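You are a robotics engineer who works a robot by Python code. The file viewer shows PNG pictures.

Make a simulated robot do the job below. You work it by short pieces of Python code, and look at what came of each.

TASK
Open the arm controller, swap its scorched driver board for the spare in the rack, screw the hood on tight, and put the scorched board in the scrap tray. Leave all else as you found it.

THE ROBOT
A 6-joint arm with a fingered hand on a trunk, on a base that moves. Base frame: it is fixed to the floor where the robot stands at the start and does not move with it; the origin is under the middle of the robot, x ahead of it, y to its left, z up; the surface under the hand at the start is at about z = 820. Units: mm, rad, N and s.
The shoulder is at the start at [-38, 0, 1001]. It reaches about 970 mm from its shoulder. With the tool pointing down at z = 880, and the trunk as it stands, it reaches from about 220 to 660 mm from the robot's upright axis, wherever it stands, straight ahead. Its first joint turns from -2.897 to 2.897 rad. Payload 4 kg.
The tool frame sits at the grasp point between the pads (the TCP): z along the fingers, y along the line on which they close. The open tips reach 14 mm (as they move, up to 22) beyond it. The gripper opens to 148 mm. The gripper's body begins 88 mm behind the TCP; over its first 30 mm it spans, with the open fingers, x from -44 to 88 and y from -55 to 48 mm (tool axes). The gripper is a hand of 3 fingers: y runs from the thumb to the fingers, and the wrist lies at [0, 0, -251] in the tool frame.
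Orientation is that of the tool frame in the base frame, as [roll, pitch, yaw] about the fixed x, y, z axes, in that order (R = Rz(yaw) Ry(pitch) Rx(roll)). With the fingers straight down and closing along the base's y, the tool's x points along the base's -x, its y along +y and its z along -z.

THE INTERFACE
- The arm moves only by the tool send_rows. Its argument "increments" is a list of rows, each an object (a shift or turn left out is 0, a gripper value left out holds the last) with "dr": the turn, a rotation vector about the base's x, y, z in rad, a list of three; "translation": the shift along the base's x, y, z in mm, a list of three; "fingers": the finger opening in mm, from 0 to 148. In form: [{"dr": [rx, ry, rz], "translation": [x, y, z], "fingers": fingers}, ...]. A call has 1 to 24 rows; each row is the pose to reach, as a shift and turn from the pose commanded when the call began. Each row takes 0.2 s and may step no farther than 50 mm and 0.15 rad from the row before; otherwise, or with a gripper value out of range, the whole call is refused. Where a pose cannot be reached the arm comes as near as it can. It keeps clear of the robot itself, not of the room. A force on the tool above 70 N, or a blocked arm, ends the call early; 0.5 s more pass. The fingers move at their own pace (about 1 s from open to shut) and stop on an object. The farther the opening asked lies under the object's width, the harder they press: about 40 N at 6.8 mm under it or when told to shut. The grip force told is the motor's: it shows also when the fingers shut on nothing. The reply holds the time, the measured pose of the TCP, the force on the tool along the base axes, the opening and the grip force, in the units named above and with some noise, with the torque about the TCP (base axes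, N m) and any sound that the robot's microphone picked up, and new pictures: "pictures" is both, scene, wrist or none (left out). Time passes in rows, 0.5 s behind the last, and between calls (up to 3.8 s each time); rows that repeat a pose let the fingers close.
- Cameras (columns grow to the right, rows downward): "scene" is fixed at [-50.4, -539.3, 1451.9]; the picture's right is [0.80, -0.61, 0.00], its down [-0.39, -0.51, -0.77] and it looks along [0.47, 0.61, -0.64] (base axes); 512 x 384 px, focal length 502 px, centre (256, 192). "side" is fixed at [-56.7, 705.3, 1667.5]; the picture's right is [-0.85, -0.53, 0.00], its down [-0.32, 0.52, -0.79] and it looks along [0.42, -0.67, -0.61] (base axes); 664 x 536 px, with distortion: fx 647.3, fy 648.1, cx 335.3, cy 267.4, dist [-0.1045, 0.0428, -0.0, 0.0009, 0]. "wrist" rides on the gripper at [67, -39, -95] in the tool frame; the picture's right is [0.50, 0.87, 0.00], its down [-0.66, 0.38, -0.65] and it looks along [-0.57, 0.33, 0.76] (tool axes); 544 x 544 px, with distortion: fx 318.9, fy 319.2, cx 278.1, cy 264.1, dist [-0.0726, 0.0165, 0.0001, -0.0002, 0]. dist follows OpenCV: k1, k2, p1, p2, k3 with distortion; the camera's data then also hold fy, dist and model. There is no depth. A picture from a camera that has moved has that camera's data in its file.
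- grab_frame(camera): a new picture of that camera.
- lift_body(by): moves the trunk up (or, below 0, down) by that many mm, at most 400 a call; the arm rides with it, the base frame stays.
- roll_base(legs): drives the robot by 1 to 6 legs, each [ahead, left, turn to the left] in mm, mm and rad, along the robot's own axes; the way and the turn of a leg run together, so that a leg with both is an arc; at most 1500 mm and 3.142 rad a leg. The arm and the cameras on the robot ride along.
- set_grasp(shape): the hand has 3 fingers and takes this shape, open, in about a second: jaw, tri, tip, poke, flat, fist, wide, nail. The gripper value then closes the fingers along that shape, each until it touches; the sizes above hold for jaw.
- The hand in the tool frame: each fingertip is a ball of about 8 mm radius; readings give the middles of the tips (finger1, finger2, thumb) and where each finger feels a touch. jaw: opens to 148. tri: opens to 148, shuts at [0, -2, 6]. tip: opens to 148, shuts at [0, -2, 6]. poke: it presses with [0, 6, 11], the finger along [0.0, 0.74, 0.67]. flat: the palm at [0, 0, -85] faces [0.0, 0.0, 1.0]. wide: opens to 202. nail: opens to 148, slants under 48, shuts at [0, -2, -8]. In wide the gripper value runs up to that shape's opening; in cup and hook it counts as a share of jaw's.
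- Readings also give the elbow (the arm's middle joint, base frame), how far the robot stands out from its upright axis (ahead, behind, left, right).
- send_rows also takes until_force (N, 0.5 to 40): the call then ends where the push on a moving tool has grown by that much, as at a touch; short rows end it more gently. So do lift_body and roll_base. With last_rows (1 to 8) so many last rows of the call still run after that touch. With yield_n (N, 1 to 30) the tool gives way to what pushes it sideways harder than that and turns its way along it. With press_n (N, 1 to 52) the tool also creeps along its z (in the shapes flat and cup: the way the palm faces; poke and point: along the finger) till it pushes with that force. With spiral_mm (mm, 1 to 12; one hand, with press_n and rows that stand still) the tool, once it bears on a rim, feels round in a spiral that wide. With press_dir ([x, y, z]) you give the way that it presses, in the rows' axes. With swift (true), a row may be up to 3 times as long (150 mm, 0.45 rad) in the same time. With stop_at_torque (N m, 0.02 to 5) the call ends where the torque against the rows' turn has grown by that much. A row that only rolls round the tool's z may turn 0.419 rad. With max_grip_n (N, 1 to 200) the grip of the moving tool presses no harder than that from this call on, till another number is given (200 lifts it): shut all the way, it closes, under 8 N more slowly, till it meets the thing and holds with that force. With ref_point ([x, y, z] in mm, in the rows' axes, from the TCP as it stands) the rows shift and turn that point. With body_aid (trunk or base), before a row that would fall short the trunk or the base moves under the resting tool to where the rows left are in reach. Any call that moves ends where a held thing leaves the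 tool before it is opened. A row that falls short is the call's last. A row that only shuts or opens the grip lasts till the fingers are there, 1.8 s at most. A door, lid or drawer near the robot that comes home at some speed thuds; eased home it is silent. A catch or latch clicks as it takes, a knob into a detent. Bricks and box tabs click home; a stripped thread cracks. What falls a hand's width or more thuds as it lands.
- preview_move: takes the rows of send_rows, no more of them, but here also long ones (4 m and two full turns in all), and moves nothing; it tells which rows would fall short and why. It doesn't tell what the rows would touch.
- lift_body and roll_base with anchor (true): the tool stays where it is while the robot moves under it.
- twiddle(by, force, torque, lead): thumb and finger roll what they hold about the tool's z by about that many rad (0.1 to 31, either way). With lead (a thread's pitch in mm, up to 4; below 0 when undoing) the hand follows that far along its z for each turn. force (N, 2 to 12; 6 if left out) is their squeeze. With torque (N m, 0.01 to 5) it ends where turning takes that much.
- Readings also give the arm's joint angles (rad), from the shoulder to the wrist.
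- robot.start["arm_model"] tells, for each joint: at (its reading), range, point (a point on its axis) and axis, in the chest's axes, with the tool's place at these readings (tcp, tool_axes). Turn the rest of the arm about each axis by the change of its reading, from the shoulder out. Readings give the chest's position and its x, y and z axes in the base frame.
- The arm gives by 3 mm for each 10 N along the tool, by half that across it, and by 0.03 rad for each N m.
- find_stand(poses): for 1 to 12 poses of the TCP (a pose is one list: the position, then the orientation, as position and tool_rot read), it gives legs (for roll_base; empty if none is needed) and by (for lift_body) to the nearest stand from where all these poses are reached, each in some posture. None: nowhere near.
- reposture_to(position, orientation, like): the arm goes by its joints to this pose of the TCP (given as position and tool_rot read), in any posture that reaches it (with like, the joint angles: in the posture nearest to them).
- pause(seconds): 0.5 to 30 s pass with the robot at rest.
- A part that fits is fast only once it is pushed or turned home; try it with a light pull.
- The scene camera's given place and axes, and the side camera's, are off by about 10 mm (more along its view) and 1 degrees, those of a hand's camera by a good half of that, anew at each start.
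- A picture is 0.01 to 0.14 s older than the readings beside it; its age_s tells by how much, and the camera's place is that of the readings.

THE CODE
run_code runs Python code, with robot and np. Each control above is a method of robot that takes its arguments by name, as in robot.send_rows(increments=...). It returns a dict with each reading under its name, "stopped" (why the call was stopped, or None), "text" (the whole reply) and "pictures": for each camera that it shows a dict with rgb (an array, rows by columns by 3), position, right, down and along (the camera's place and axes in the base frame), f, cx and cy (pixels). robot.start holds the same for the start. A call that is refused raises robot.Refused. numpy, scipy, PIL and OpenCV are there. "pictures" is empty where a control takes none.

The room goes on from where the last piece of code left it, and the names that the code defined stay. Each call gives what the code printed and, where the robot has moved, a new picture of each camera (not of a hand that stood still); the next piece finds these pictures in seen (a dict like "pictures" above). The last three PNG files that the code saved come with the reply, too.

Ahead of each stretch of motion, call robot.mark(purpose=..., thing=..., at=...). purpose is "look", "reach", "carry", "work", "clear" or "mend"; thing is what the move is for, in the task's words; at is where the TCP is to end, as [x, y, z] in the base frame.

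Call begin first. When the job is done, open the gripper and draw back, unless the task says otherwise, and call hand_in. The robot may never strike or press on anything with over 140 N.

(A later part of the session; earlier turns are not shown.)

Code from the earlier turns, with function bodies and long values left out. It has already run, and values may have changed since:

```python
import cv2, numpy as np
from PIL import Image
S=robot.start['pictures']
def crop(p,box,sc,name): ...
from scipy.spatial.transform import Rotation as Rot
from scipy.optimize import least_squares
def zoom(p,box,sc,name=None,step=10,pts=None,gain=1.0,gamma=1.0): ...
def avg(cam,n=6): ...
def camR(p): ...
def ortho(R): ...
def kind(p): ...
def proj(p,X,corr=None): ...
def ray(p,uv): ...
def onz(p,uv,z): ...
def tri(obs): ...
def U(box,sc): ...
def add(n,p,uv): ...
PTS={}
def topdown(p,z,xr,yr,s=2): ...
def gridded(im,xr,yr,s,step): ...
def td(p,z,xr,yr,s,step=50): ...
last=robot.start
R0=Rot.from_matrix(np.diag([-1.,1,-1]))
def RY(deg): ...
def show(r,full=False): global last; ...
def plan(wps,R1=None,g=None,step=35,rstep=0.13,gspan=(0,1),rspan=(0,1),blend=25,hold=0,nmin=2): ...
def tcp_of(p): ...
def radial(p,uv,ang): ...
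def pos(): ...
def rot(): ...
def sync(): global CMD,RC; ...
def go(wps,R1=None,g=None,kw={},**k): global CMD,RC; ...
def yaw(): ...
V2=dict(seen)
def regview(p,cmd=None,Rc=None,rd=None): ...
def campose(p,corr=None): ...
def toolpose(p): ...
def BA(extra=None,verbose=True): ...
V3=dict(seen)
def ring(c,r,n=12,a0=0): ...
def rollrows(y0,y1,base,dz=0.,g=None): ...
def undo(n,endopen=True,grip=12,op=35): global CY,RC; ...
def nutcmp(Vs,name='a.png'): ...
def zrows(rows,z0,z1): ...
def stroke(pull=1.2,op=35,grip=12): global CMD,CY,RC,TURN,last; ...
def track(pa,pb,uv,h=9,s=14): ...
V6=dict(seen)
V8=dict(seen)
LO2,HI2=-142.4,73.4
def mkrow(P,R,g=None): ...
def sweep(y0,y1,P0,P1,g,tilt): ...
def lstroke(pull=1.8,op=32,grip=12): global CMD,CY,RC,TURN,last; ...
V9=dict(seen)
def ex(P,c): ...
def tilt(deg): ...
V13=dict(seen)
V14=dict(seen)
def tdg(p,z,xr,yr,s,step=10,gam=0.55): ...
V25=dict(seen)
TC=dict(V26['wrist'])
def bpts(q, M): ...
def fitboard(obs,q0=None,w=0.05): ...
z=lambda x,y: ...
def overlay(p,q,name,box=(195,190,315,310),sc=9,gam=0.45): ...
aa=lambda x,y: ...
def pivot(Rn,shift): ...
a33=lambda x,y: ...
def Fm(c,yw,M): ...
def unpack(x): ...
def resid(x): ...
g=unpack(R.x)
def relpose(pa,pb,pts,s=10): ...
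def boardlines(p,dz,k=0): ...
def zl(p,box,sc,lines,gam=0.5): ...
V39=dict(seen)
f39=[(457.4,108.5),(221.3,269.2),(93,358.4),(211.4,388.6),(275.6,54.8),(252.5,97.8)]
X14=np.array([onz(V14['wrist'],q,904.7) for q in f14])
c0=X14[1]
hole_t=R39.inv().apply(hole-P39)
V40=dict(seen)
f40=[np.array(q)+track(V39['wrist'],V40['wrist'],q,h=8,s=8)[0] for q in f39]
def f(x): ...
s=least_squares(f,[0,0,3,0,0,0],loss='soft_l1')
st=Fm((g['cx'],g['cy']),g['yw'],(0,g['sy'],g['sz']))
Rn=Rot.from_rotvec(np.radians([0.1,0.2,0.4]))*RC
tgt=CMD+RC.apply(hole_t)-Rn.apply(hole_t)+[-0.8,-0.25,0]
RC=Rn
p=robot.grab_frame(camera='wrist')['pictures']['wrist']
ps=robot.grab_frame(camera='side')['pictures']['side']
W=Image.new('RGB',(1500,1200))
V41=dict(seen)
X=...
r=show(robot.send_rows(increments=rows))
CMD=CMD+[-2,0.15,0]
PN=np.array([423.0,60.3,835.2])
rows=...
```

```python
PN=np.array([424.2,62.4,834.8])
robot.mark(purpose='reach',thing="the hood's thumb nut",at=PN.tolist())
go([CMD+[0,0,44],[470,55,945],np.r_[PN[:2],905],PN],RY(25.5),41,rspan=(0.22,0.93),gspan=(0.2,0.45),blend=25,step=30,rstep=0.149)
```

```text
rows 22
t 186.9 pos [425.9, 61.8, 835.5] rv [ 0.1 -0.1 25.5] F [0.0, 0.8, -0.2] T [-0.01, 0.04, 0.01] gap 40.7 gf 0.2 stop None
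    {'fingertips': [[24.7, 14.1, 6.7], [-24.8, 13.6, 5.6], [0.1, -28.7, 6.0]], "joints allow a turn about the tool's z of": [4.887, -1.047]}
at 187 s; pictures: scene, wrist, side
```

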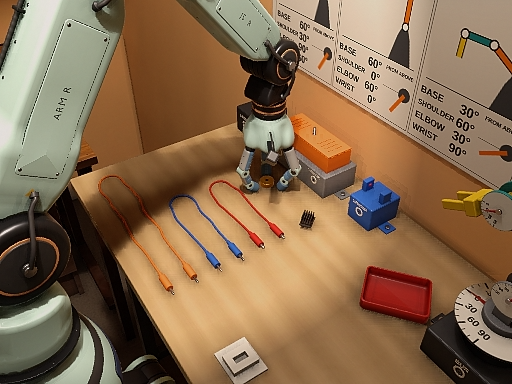

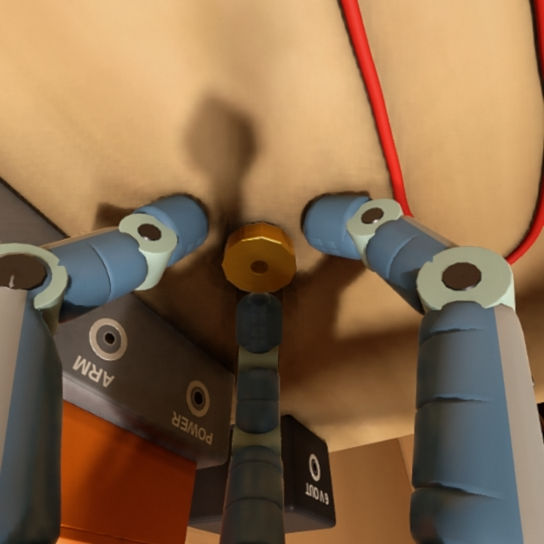

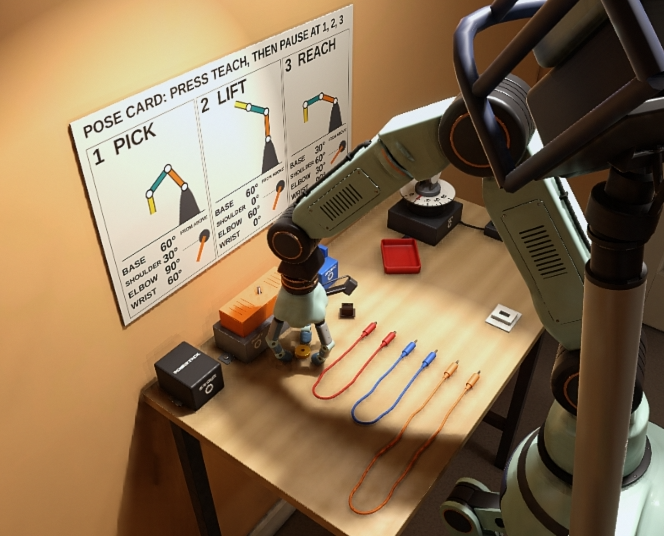

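```python
V42=dict(seen)
r=show(robot.send_rows(increments=[{'fingers':31},{'fingers':18},{'fingers':18}],max_grip_n=12))
V43=robot.grab_frame(camera='wrist')['pictures']['wrist']
robot.mark(purpose='carry',thing="the hood's thumb nut",at=[525.8,46.2,925])
if 'touch' in last and all(t is not None for t in last['touch']):
    go([CMD+[0,0,85],[470,55,952],[525.8,46.2,950],[525.8,46.2,940]],RY(49.4),None,rspan=(0.15,0.7),blend=25,step=32)
```

```text
t 188.4 pos [425.9, 61.8, 835.3] rv [ 0.1 -0.1 25.6] F [0.5, 0.2, -0.1] T [-0.04, 0.05, -0.01] gap 23.5 gf 12.6 stop None
    {'mean force': [-0.06, 0.13, 0.3], 'fingertips': [[16.7, 10.7, 5.2], [-15.9, 8.6, 5.0], [-0.3, -17.1, 5.0]], 'touch': [[13.1, 8.5, 5.1], [-10.9, 6.1, 5.0], [2.0, -11.8, 5.1]], "joints allow a turn about the tool's z of": [4.887, -1.047]}
rows 9
t 190.6 pos [527.1, 44.2, 939.2] rv [ 0.1 -0.  49.5] F [0.4, 0.1, -0.3] T [-0.01, 0.01, 0.0] gap 23.3 gf 11.5 stop None
    {'fingertips': [[17.5, 8.9, 6.0], [-15.1, 9.1, 5.3], [-0.3, -17.1, 5.0]], 'touch': [[13.1, 6.8, 5.0], [-9.8, 7.1, 4.9], [1.8, -11.7, 5.2]], "joints allow a turn about the tool's z of": [5.236, -0.524]}
at 191 s; pictures: scene, wrist, side
```

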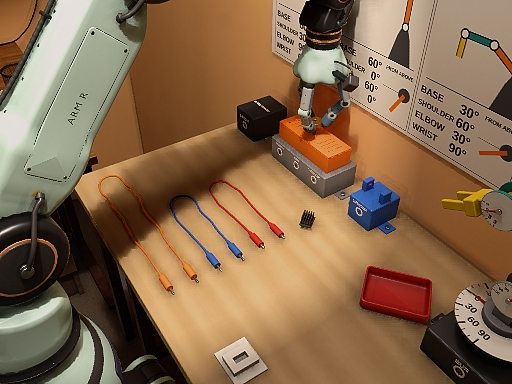

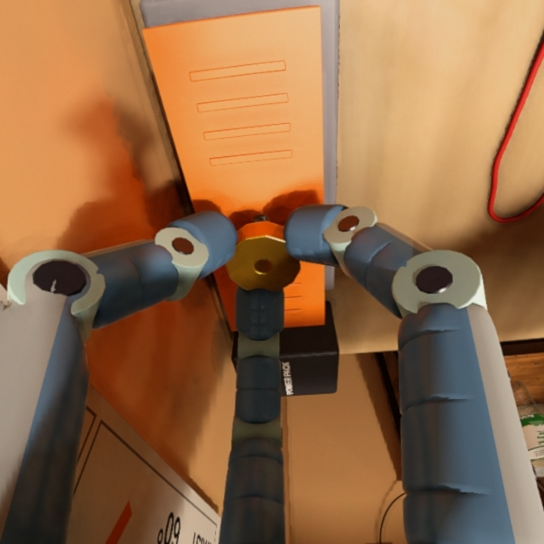

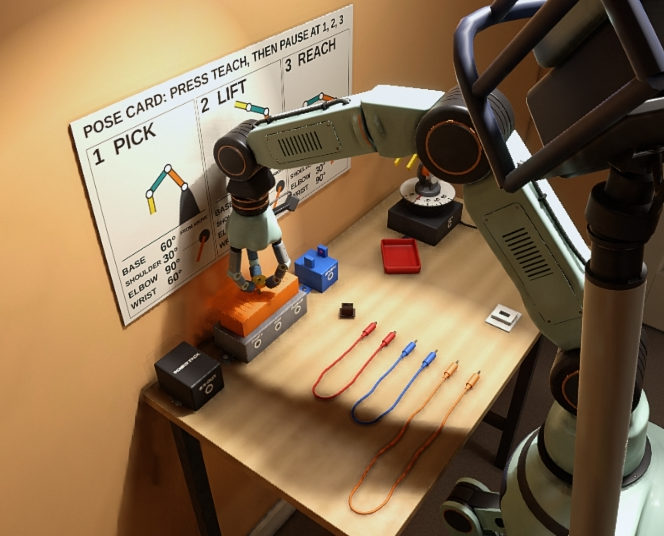

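```python
V44=dict(seen); L44=last
regview(V44['wrist'],CMD,RC,last['position'])
W=Image.new('RGB',(1500,1300))
W.paste(zoom(V44['wrist'],(215,200,315,300),7.5,gamma=0.6),(0,0)); W.paste(zoom(V42['wrist'],(215,200,315,300),7.5,gamma=0.6),(750,0))
for i,bx in enumerate([(120,5,170,55),(295,0,345,50),(300,300,350,350)]): W.paste(zoom(V44['wrist'],bx,10,gamma=0.7),(500*i,780))
W.save('a.png')
print(proj(V44['wrist'],np.array([PTS[n] for n in ('hFR','hNR','hNL')])).round(1),proj(V44['wrist'],[[st[0],st[1],904.7],st]).round(1))
```

```text
[[143.8  31.2]
 [322.6   7.5]
 [324.1 325.8]] [[262.3 223.4]
 [261.3 244.2]]
at 191 s; pictures: a.png
```

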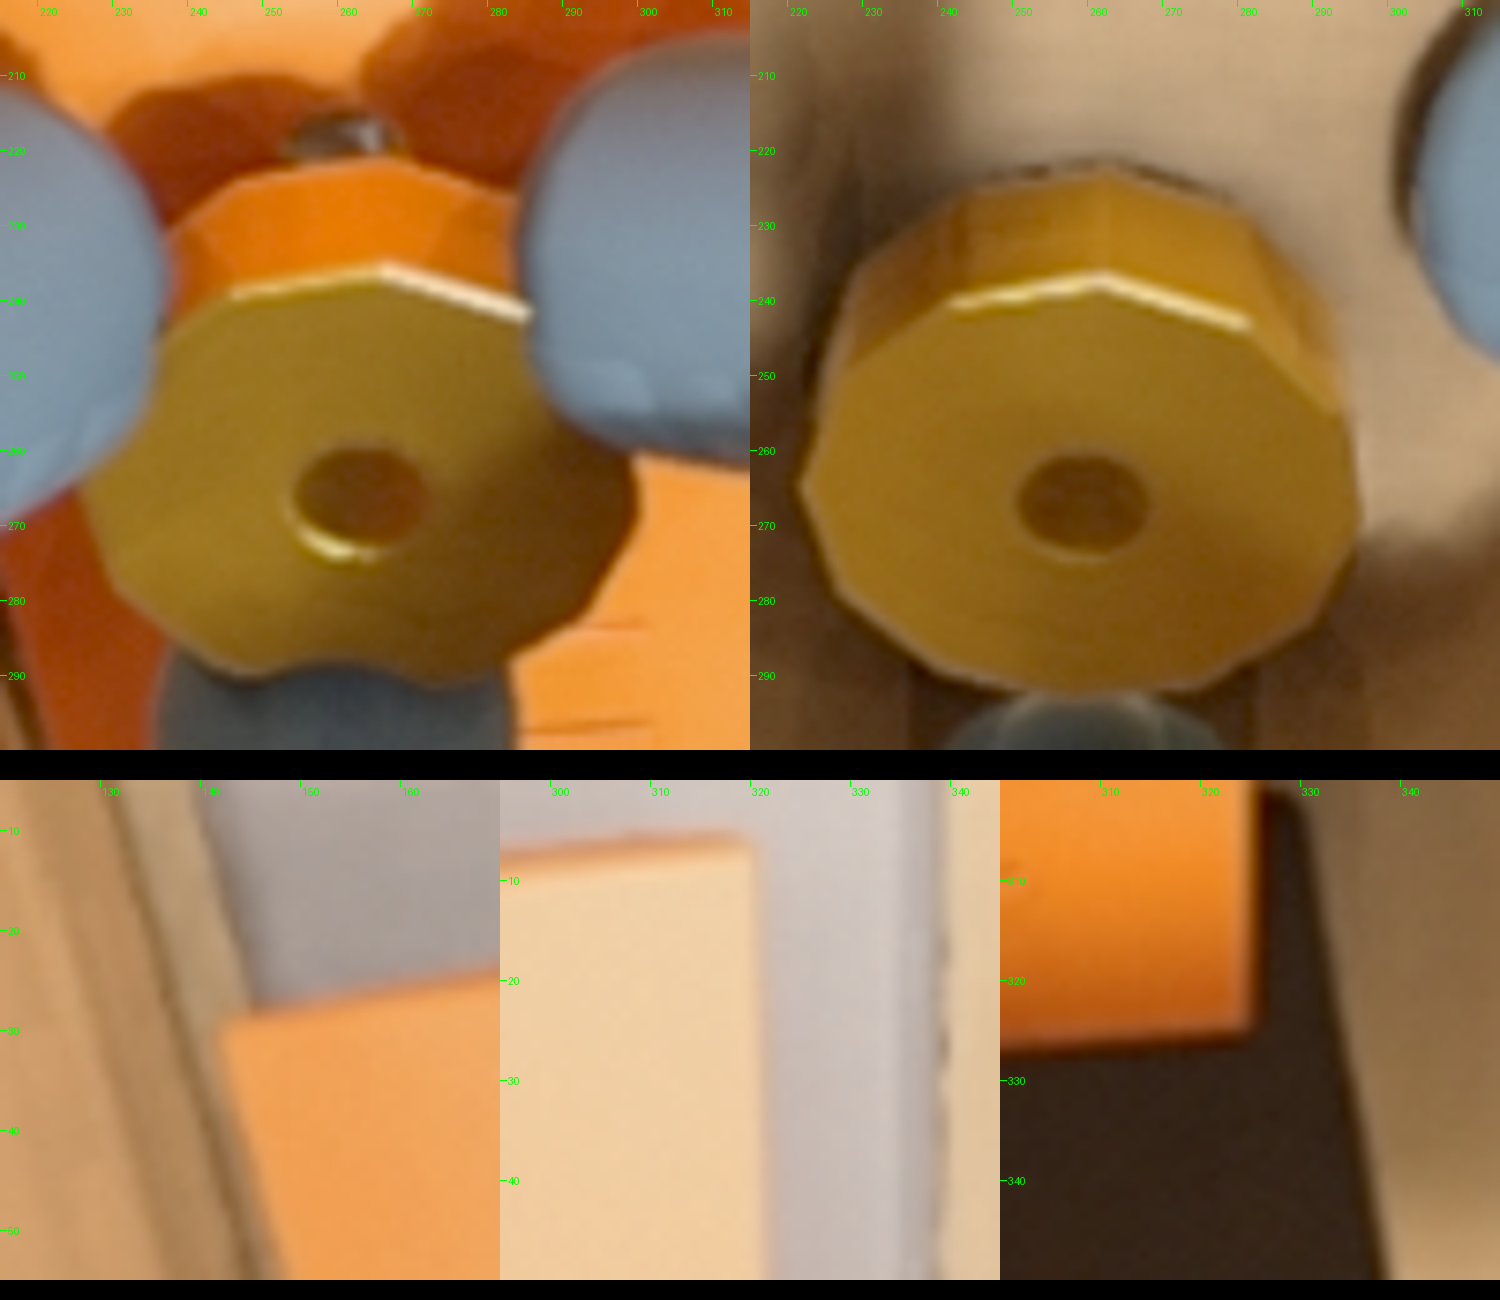

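```python
p=V44['wrist']; d0=p['dv'].copy()
ref=np.array([PTS['hFR'],PTS['hNR'],PTS['hNL'],[526.3,45.9,904.7]]); uv=np.array([(141.3,28.6),(320.6,5.2),(325.8,325.6),(260.8,221.3)])
def f(x):
    p['dv']=d0+np.r_[x[:3],0,0,0]; Xr=ref[3]+Rot.from_euler('z',x[3]).apply(ref-ref[3])
    return np.r_[((proj(p,Xr)-uv)/0.6).ravel(),x[:3]/1.0,x[3]/0.02]
s=least_squares(f,np.zeros(4)); f(s.x); print(s.x.round(3),(s.fun[:8]*.6).round(1))
P44,R44=toolpose(p)
C_,d_=ray(TC,(262.7,266.2)); nt=C_+d_*(3.3-C_[2])/d_[2]; print('nut in tool',nt.round(2))
C_,d_=ray(TC,(255.4,268.3)); print('earlier centred grip',(C_+d_*(3.8-C_[2])/d_[2]).round(2))
nw=P44+R44.apply(nt); print('nut',nw.round(2),'TCP',P44.round(2))
STUD=np.array([526.3,46.1]); dxy=STUD-nw[:2]; print(dxy)
tgt=CMD+np.r_[dxy,0]
rows=[mkrow(tgt+[0,0,-z],RC) for z in (1,2.8,4.4,6,7.6,9.2,10.8,12.4,14,15.6,17.2,18.8,20.4)]
r=show(robot.send_rows(increments=rows,until_force=2.5))
CMD=np.r_[tgt[:2],r['position'][2]] if r['stopped'] else tgt+[0,0,-20.4]
```

```text
[-0.085  0.69  -0.298  0.005] [-0.   0.9  0.3 -0.8 -1.1 -0.4  0.5  0.3]
nut in tool [0.97 1.35 3.3 ]
earlier centred grip [-1.68 -0.31  3.8 ]
nut [524.92  45.87 935.32] TCP [526.57  45.74 938.62]
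[1.38315456 0.225645  ]
t 192.2 pos [528.2, 45.7, 933.8] rv [-0.  -0.1 49.5] F [1.2, 0.8, 0.1] T [0.0, -0.04, -0.01] gap 23.3 gf 12.0 stop stopped in row 5: the force on the tool changed by as much as was asked; the commanded pose now lies on the row's line, as far along as the tool got
    {'fingertips': [[17.6, 10.3, 4.6], [-15.1, 9.1, 5.3], [-0.3, -17.1, 5.0]], 'touch': [[13.3, 7.0, 5.1], [-10.2, 8.3, 4.7], [2.0, -12.1, 5.1]], "joints allow a turn about the tool's z of": [5.236, -0.524], 'stopped in row 5': "the force on the tool changed by as much as was asked; the commanded pose now lies on the row's line, as far along as the tool got"}
at 192 s; pictures: scene, wrist, side
```

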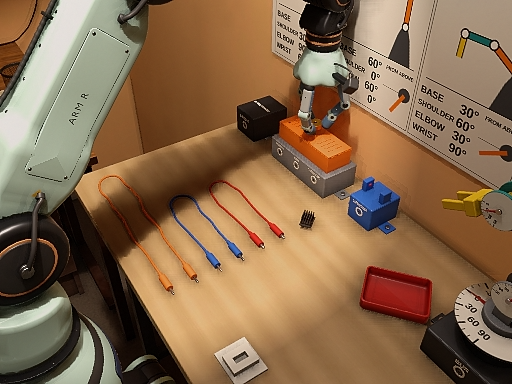

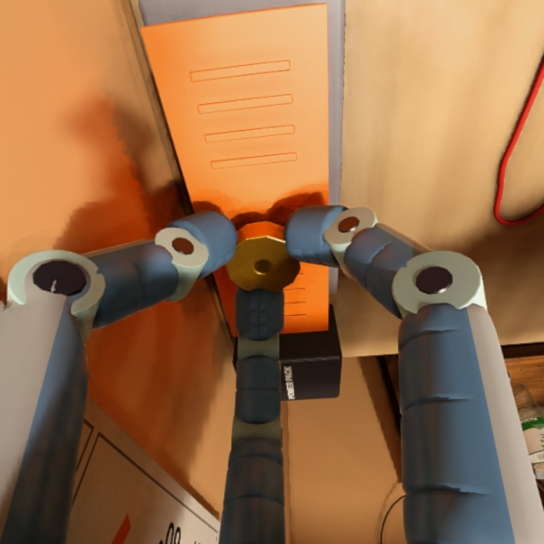

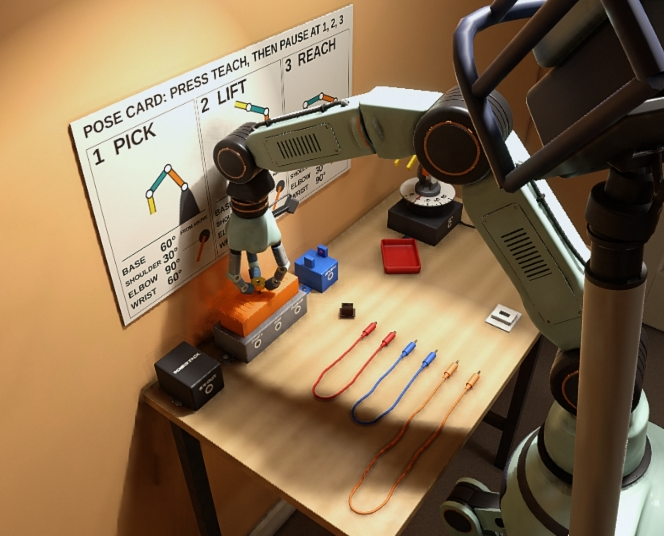

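```python
V45=dict(seen)
r=show(robot.send_rows(increments=[{'translation':[0,0,0]}]*8,press_n=3.5,yield_n=1),True)
```

```text
t: 194.0
position: [529.2, 46.3, 925.9]
tool_rot: [-3.141, 0.001, -2.278]
force: [0.7, 0.3, 0.4]
mean force: [0.33, 0.37, -0.22]
wrist_torque: [0.01, 0.04, -0.04]
finger_gap: 23.0
finger_force: 11.8
shape: tip
fingertips: [[16.4, 10.1, 5.0], [-15.4, 7.3, 4.8], [-0.3, -17.1, 5.0]]
touch: [[11.8, 6.6, 5.2], [-11.3, 7.8, 5.3], [0.4, -12.1, 5.4]]
joint angles: [-0.087, 0.393, 0.0, 1.428, -0.021, 1.122, -2.339]
elbow: [201.2, 14.7, 1292.8]
joints allow a turn about the tool's z of: [5.236, -0.524]
trunk travel left (down, up): [-150.0, 167.0]
robot x, y, heading: [-0.7, 1.4, 0.005]
stands out: [582.0, 316.0, 357.0, 260.0]
chest position: [-67.4, 0.0, 1006.4]
chest axes: [[0.9806, 0.0, -0.196], [0.0, 1.0, -0.0001], [0.196, 0.0001, 0.9806]]
at 194 s; pictures: scene, wrist, side
```

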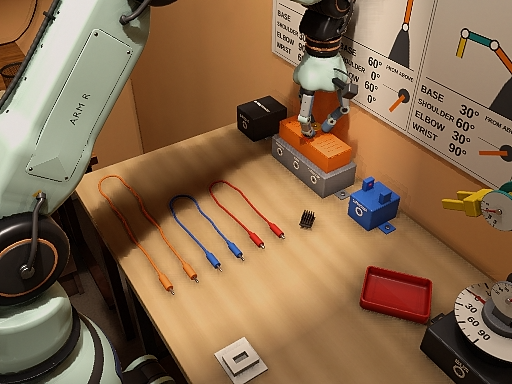

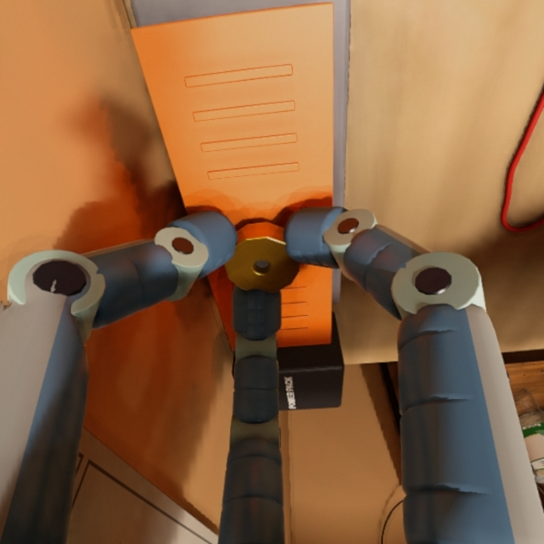

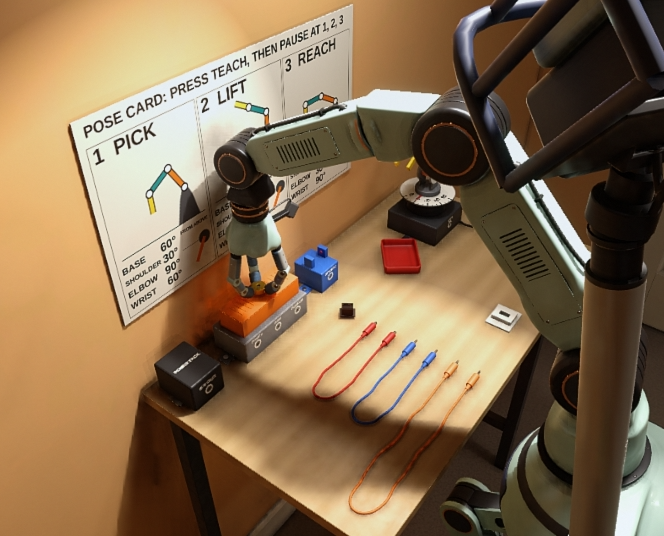

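```python
V46=dict(seen)
robot.mark(purpose='work',thing="the hood's thumb nut (screw on)",at=[525.8,46.2,921.5])
CY=49.4
rows=[{'translation':[0,0,0]}]*2+[{'dr':[0,0,float(np.radians(-23.97*i))]} for i in range(1,9)]
rows+=[dict(rows[-1])]*2
r=show(robot.send_rows(increments=rows,press_n=3,ref_point=[-1.24,0.4,0],stop_at_torque=0.2),True)
```

```text
t: 196.7
position: [525.5, 46.0, 924.1]
tool_rot: [3.14, 0.001, 0.653]
force: [-0.1, 0.6, 2.3]
mean force: [-0.7, 0.19, 2.65]
wrist_torque: [0.06, -0.03, 0.02]
finger_gap: 22.5
finger_force: 11.6
shape: tip
fingertips: [[16.4, 10.1, 5.0], [-15.4, 7.3, 4.8], [-0.3, -17.1, 5.0]]
touch: [[13.0, 6.9, 4.0], [-11.1, 7.2, 5.4], [2.3, -11.7, 5.0]]
joint angles: [-0.091, 0.384, 0.0, 1.443, -0.021, 1.117, 1.016]
elbow: [197.4, 16.3, 1294.7]
joints allow a turn about the tool's z of: [1.92, -4.014]
trunk travel left (down, up): [-150.0, 167.0]
robot x, y, heading: [-0.7, 1.4, 0.005]
stands out: [588.0, 316.0, 357.0, 260.0]
chest position: [-67.6, 0.0, 1006.4]
chest axes: [[0.9806, 0.0, -0.1959], [0.0, 1.0, -0.0001], [0.1959, 0.0001, 0.9806]]
at 197 s; pictures: scene, wrist, side
```

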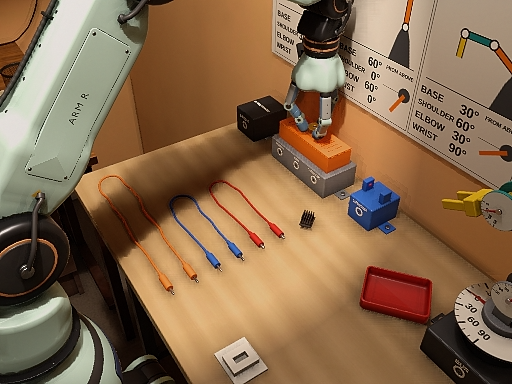

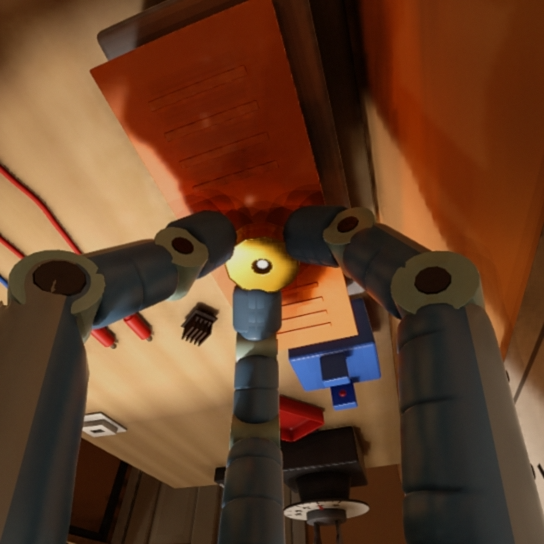

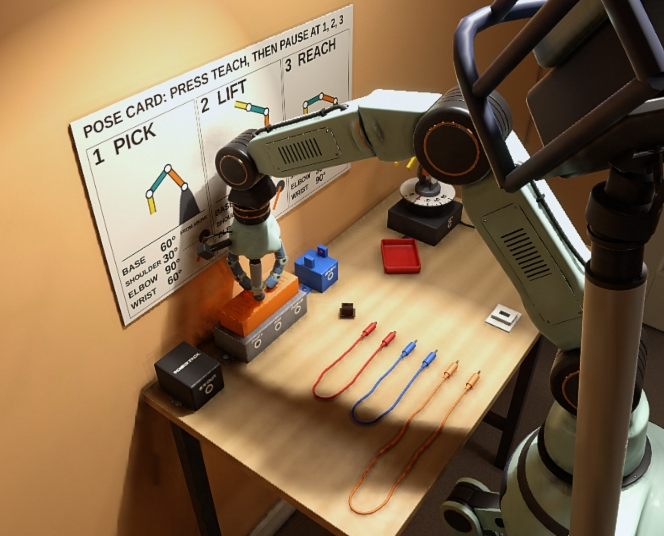

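```python
V47=dict(seen); L47=last
def nutrow(Vs,name='a.png'):
    W=Image.new('RGB',(1500,500*((len(Vs)+2)//3)))
    for i,V in enumerate(Vs): W.paste(zoom(V['wrist'],(222,230,298,306),500/76,gamma=0.7),(500*(i%3),500*(i//3)))
    W.save(name)
nutrow([V46,V47,V9,V8,V6,V3])
print(tcp_of(V47['wrist'])[0], tcp_of(V46['wrist'])[0])
```

```text
[525.51368458  47.09001567 923.4229613 ] [529.14981504  46.16824097 925.34211361]
at 197 s; pictures: a.png
```

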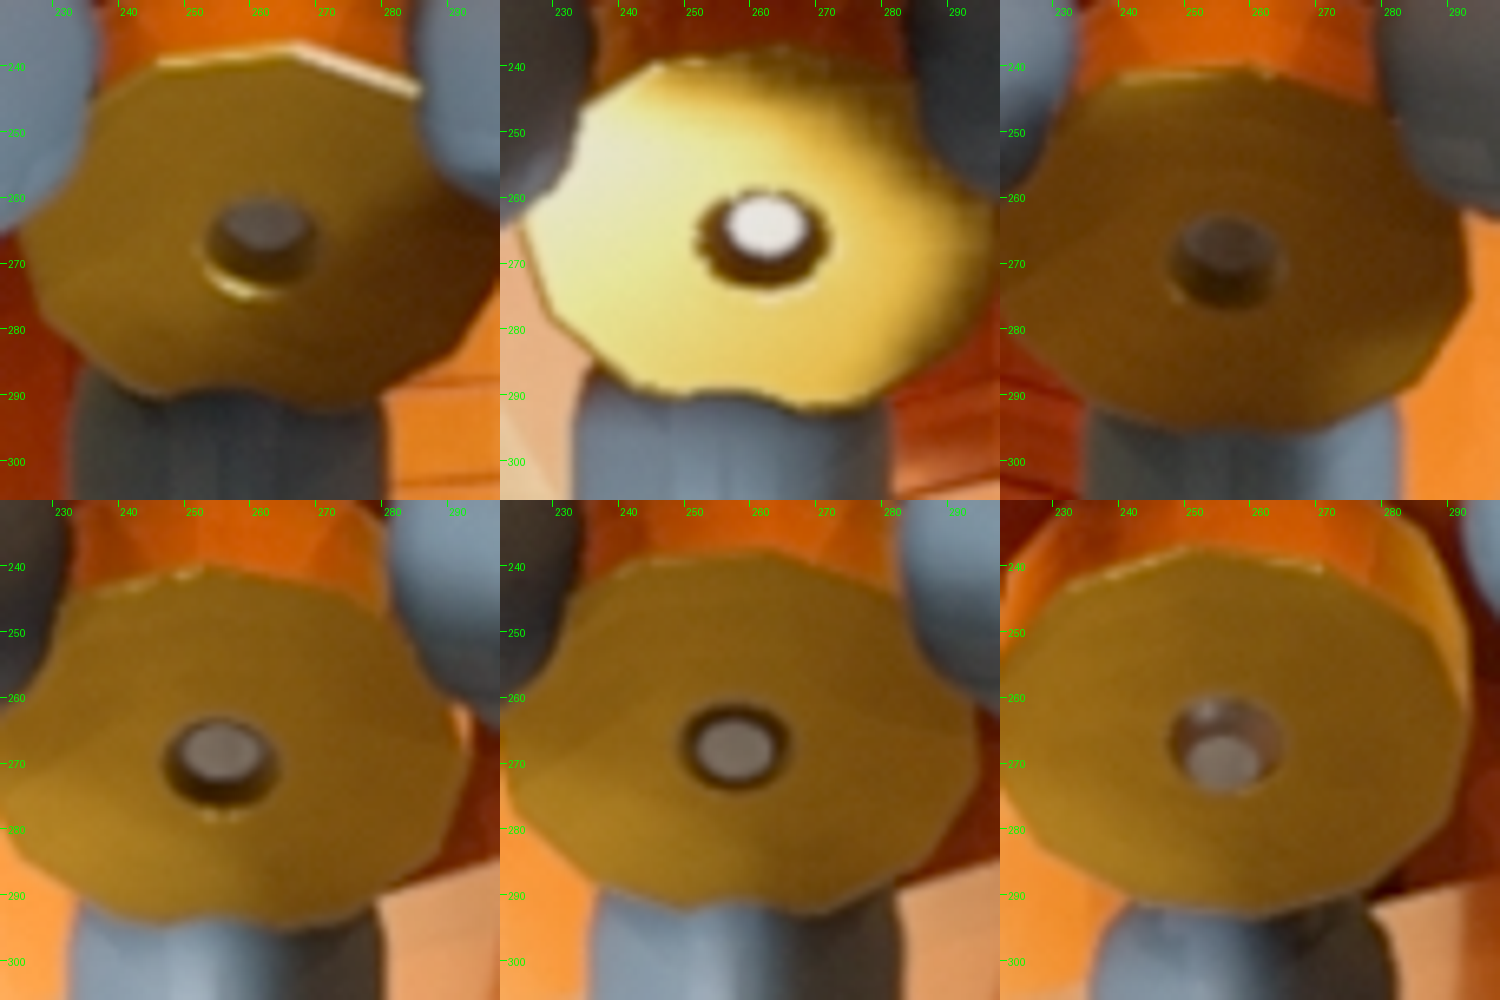

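```python
CMD=np.array([524.5,46.6,923.2]); CY=-142.4; RC=RY(CY)
T2=tilt(1.6); AX=np.array([525.5,46.0]); NH=2.9   # nut's height above seated
def tstroke(grip=12,op=31,tq=0.15):
    global CY,RC,CMD,last,NH
    zn=max(922.3,920.6+NH); Pn=np.r_[AX,zn]; Pt=Pn-[0,0,0.5]
    rows=[{'fingers':op}]
    P0=CMD
    if (RC*(T2*RY(CY)).inv()).magnitude()>0.01: rows.append(mkrow(Pn,T2*RY(CY),op)); P0=Pn
    rows+=sweep(CY,HI2,P0,Pn,op,T2)
    rows.append(dict(rows[-1],fingers=18))
    rows+=sweep(HI2,LO2,Pn,Pt,18,T2)
    r=robot.send_rows(increments=rows,max_grip_n=grip,stop_at_torque=tq); last=r
    if not r['stopped']: CY=LO2; RC=T2*RY(CY); CMD=Pt; NH-=0.58
    print(round(NH,2),r['position'],yaw().round(1),'F',r['force'],'T',r['wrist_torque'],'gap',r['finger_gap'],r['finger_force'],'touch',r.get('touch'),r['stopped'],r.get('heard'))
    return r
fr=[]
for i in range(4):
    r=tstroke(); fr.append(robot.grab_frame(camera='wrist')['pictures'])
    if r['stopped']: break
nutrow(fr)
```

```text
2.32 [526.2, 46.7, 922.7] [   2.1   -0.8 -142.8] F [1.2, 1.6, 0.4] T [0.04, 0.05, 0.0] gap 25.5 11.7 touch [[11.6, 7.3, 5.3], [-12.1, 7.1, 5.2], [-1.5, -14.2, 4.6]] None None
1.74 [525.8, 45.3, 922.8] [   1.9   -0.8 -142.2] F [0.8, -2.1, -0.3] T [0.02, 0.04, 0.0] gap 28.0 12.8 touch [[11.1, 5.4, 4.7], [-10.8, 7.5, 4.8], [1.3, -13.4, 4.6]] None None
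1.16 [528.5, 45.4, 922.0] [   2.    -0.7 -142.7] F [2.2, -1.1, -0.9] T [0.02, 0.03, 0.01] gap 26.0 12.2 touch [[12.9, 5.6, 5.2], [-10.5, 7.0, 4.5], [0.4, -13.7, 5.1]] None None
0.58 [527.1, 47.8, 923.1] [   2.    -0.4 -142.6] F [1.4, 2.3, 0.2] T [0.0, 0.01, 0.03] gap 26.0 11.4 touch [[11.3, 6.0, 4.7], [-11.6, 7.5, 5.0], [-1.9, -13.1, 5.1]] None None
at 219 s; pictures: scene, wrist, side, a.png
```

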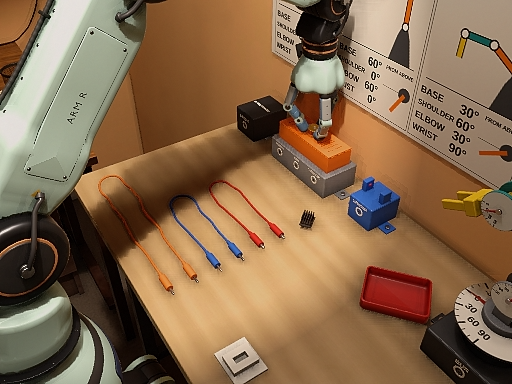

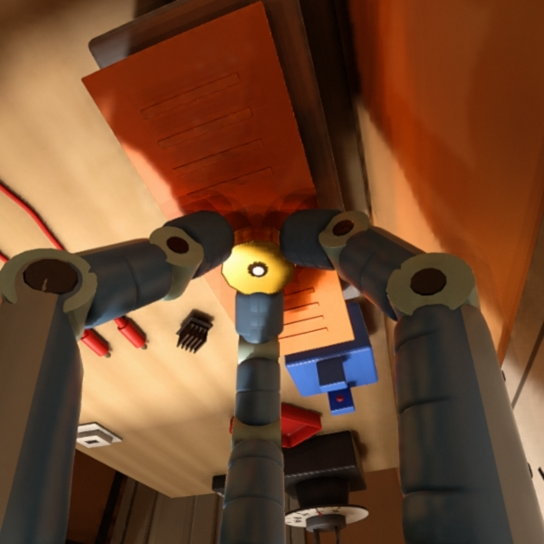

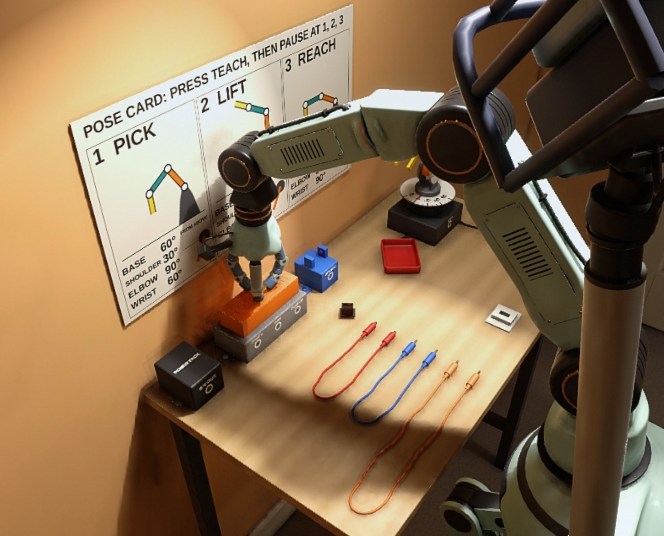

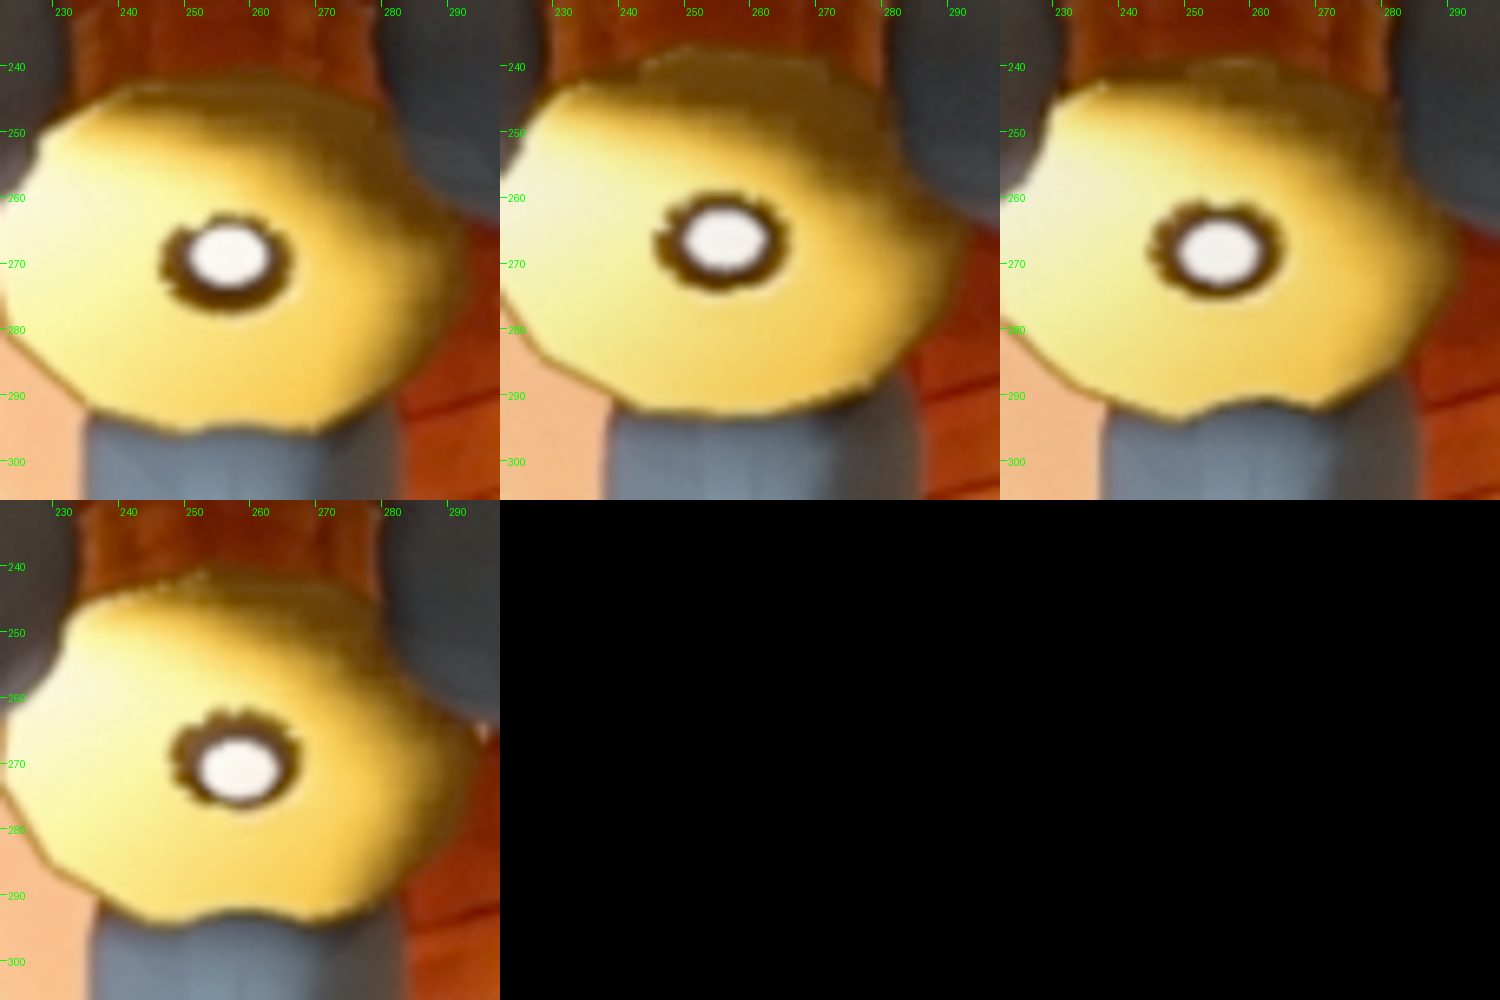

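```python
AX=np.array([525.9,46.0]); NH=1.0
fr=[]
for i in range(3):
    r=tstroke(grip=14,tq=0.12); fr.append(robot.grab_frame(camera='wrist')['pictures'])
    if r['stopped']: break
print(r['text'])
nutrow(fr+[V2,V3])
```

```text
0.42 [525.4, 45.7, 923.4] [   1.6   -1.  -142.5] F [-2.4, -3.0, 0.3] T [-0.02, 0.04, 0.03] gap 25.3 11.4 touch [[11.5, 5.9, 5.1], [-12.1, 6.3, 5.2], [0.7, -13.3, 4.3]] None None
-0.16 [525.0, 46.1, 923.2] [   1.9   -0.6 -142.5] F [-0.3, -0.4, 0.4] T [-0.01, 0.09, 0.06] gap 24.9 13.4 touch [[12.6, 6.4, 5.4], [-10.2, 6.6, 4.8], [1.1, -13.8, 4.5]] None None
-0.16 [526.5, 48.0, 924.2] [  1.   -1.2 -88. ] F [1.7, 5.7, 0.1] T [0.0, 0.01, 0.13] gap 24.9 14.4 touch [[9.2, 5.9, 4.8], [-12.8, 8.8, 5.3], [0.4, -14.8, 5.1]] stopped in row 19: the torque grew by the amount asked; the commanded pose is now the measured one None
t: 235.2
position: [526.5, 48.0, 924.2]
tool_rot: [3.117, 0.003, 1.606]
force: [1.7, 5.7, 0.1]
wrist_torque: [0.0, 0.01, 0.13]
finger_gap: 24.9
finger_force: 14.4
shape: tip
fingertips: [[13.3, 8.7, 4.0], [-15.1, 12.4, 5.4], [0.1, -18.9, 4.4]]
touch: [[9.2, 5.9, 4.8], [-12.8, 8.8, 5.3], [0.4, -14.8, 5.1]]
joint angles: [-0.094, 0.375, 0.0, 1.464, -0.024, 1.08, 0.068]
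elbow: [196.6, 17.0, 1293.4]
joints allow a turn about the tool's z of: [2.793, -2.967]
trunk travel left (down, up): [-150.0, 167.0]
robot x, y, heading: [-0.7, 1.5, 0.005]
stands out: [574.0, 316.0, 358.0, 260.0]
chest position: [-67.2, 0.4, 1006.5]
chest axes: [[0.9805, 0.0001, -0.1963], [-0.0002, 1.0, -0.0005], [0.1963, 0.0005, 0.9805]]
stopped in row 19: the torque grew by the amount asked; the commanded pose is now the measured one
at 235 s; pictures: scene, wrist, side, a.png
```

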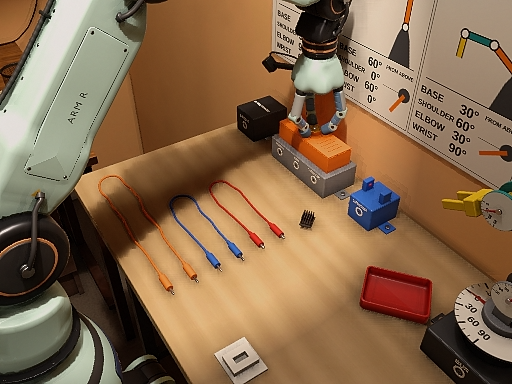

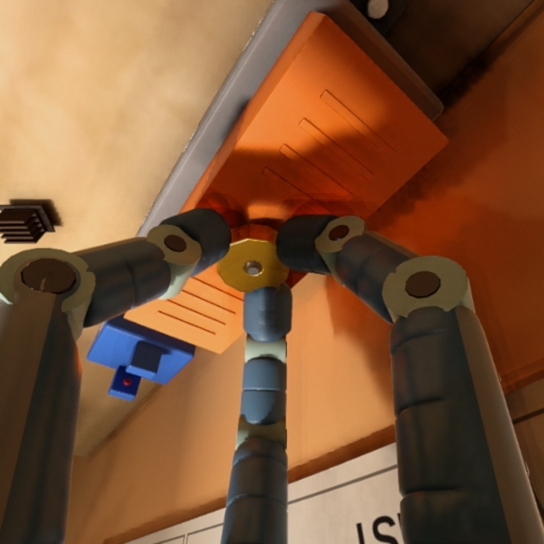

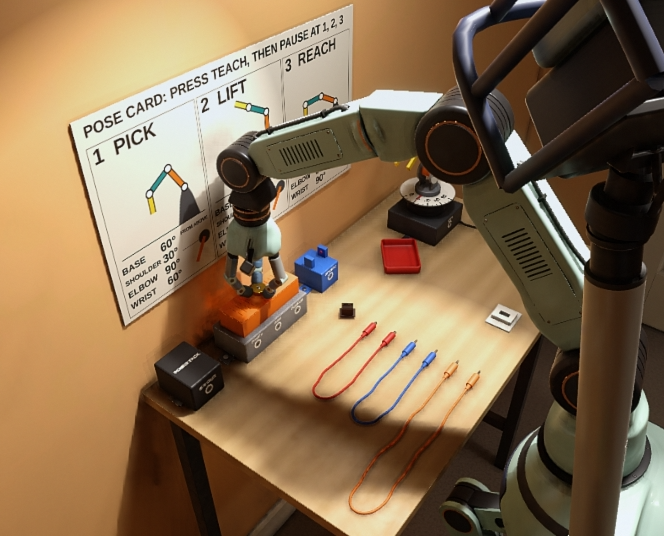

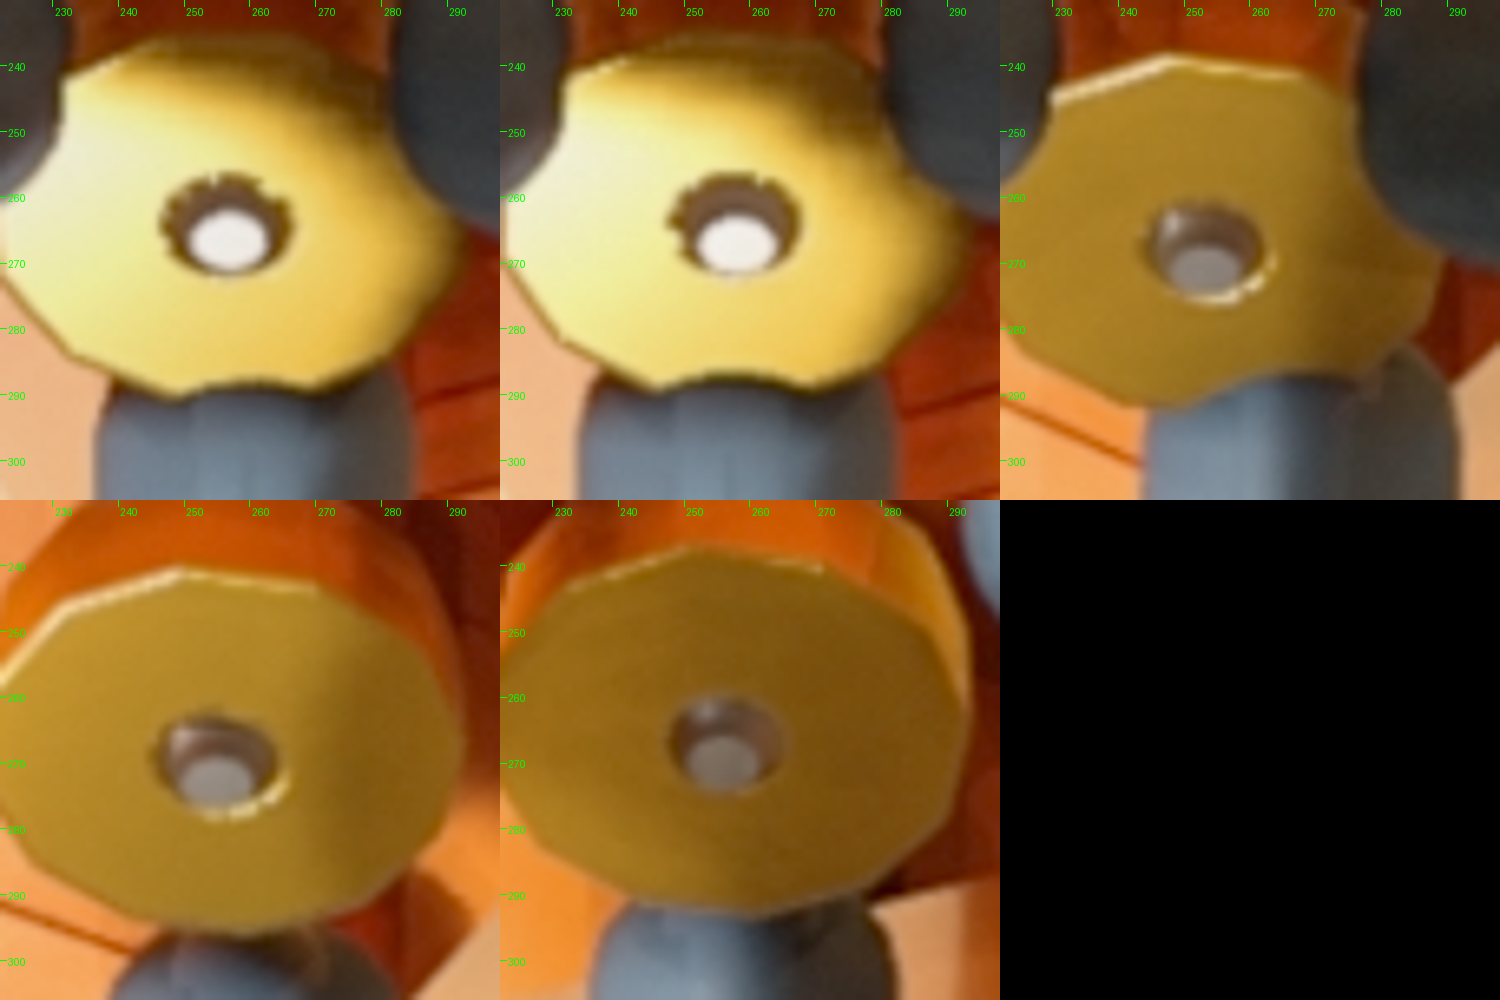

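```python
V48=dict(seen); L48=last
regview(V48['wrist'],None,None,last['position'])
p=V48['wrist']
zoom(p,(80,0,470,410),3.3,'a.png',step=20,gamma=0.7,pts=proj(p,np.r_[[PTS[n] for n in ('hNL','hFL','hNR','hFR','hbNL','l1','l2','l3')],[st]]))
print(toolpose(p)[0],np.degrees((toolpose(p)[1]*R0.inv()).as_rotvec()))
```

```text
[527.10563655  48.38769236 923.16032647] [  0.94819041  -1.15267294 -87.9275471 ]
at 235 s; pictures: a.png
```

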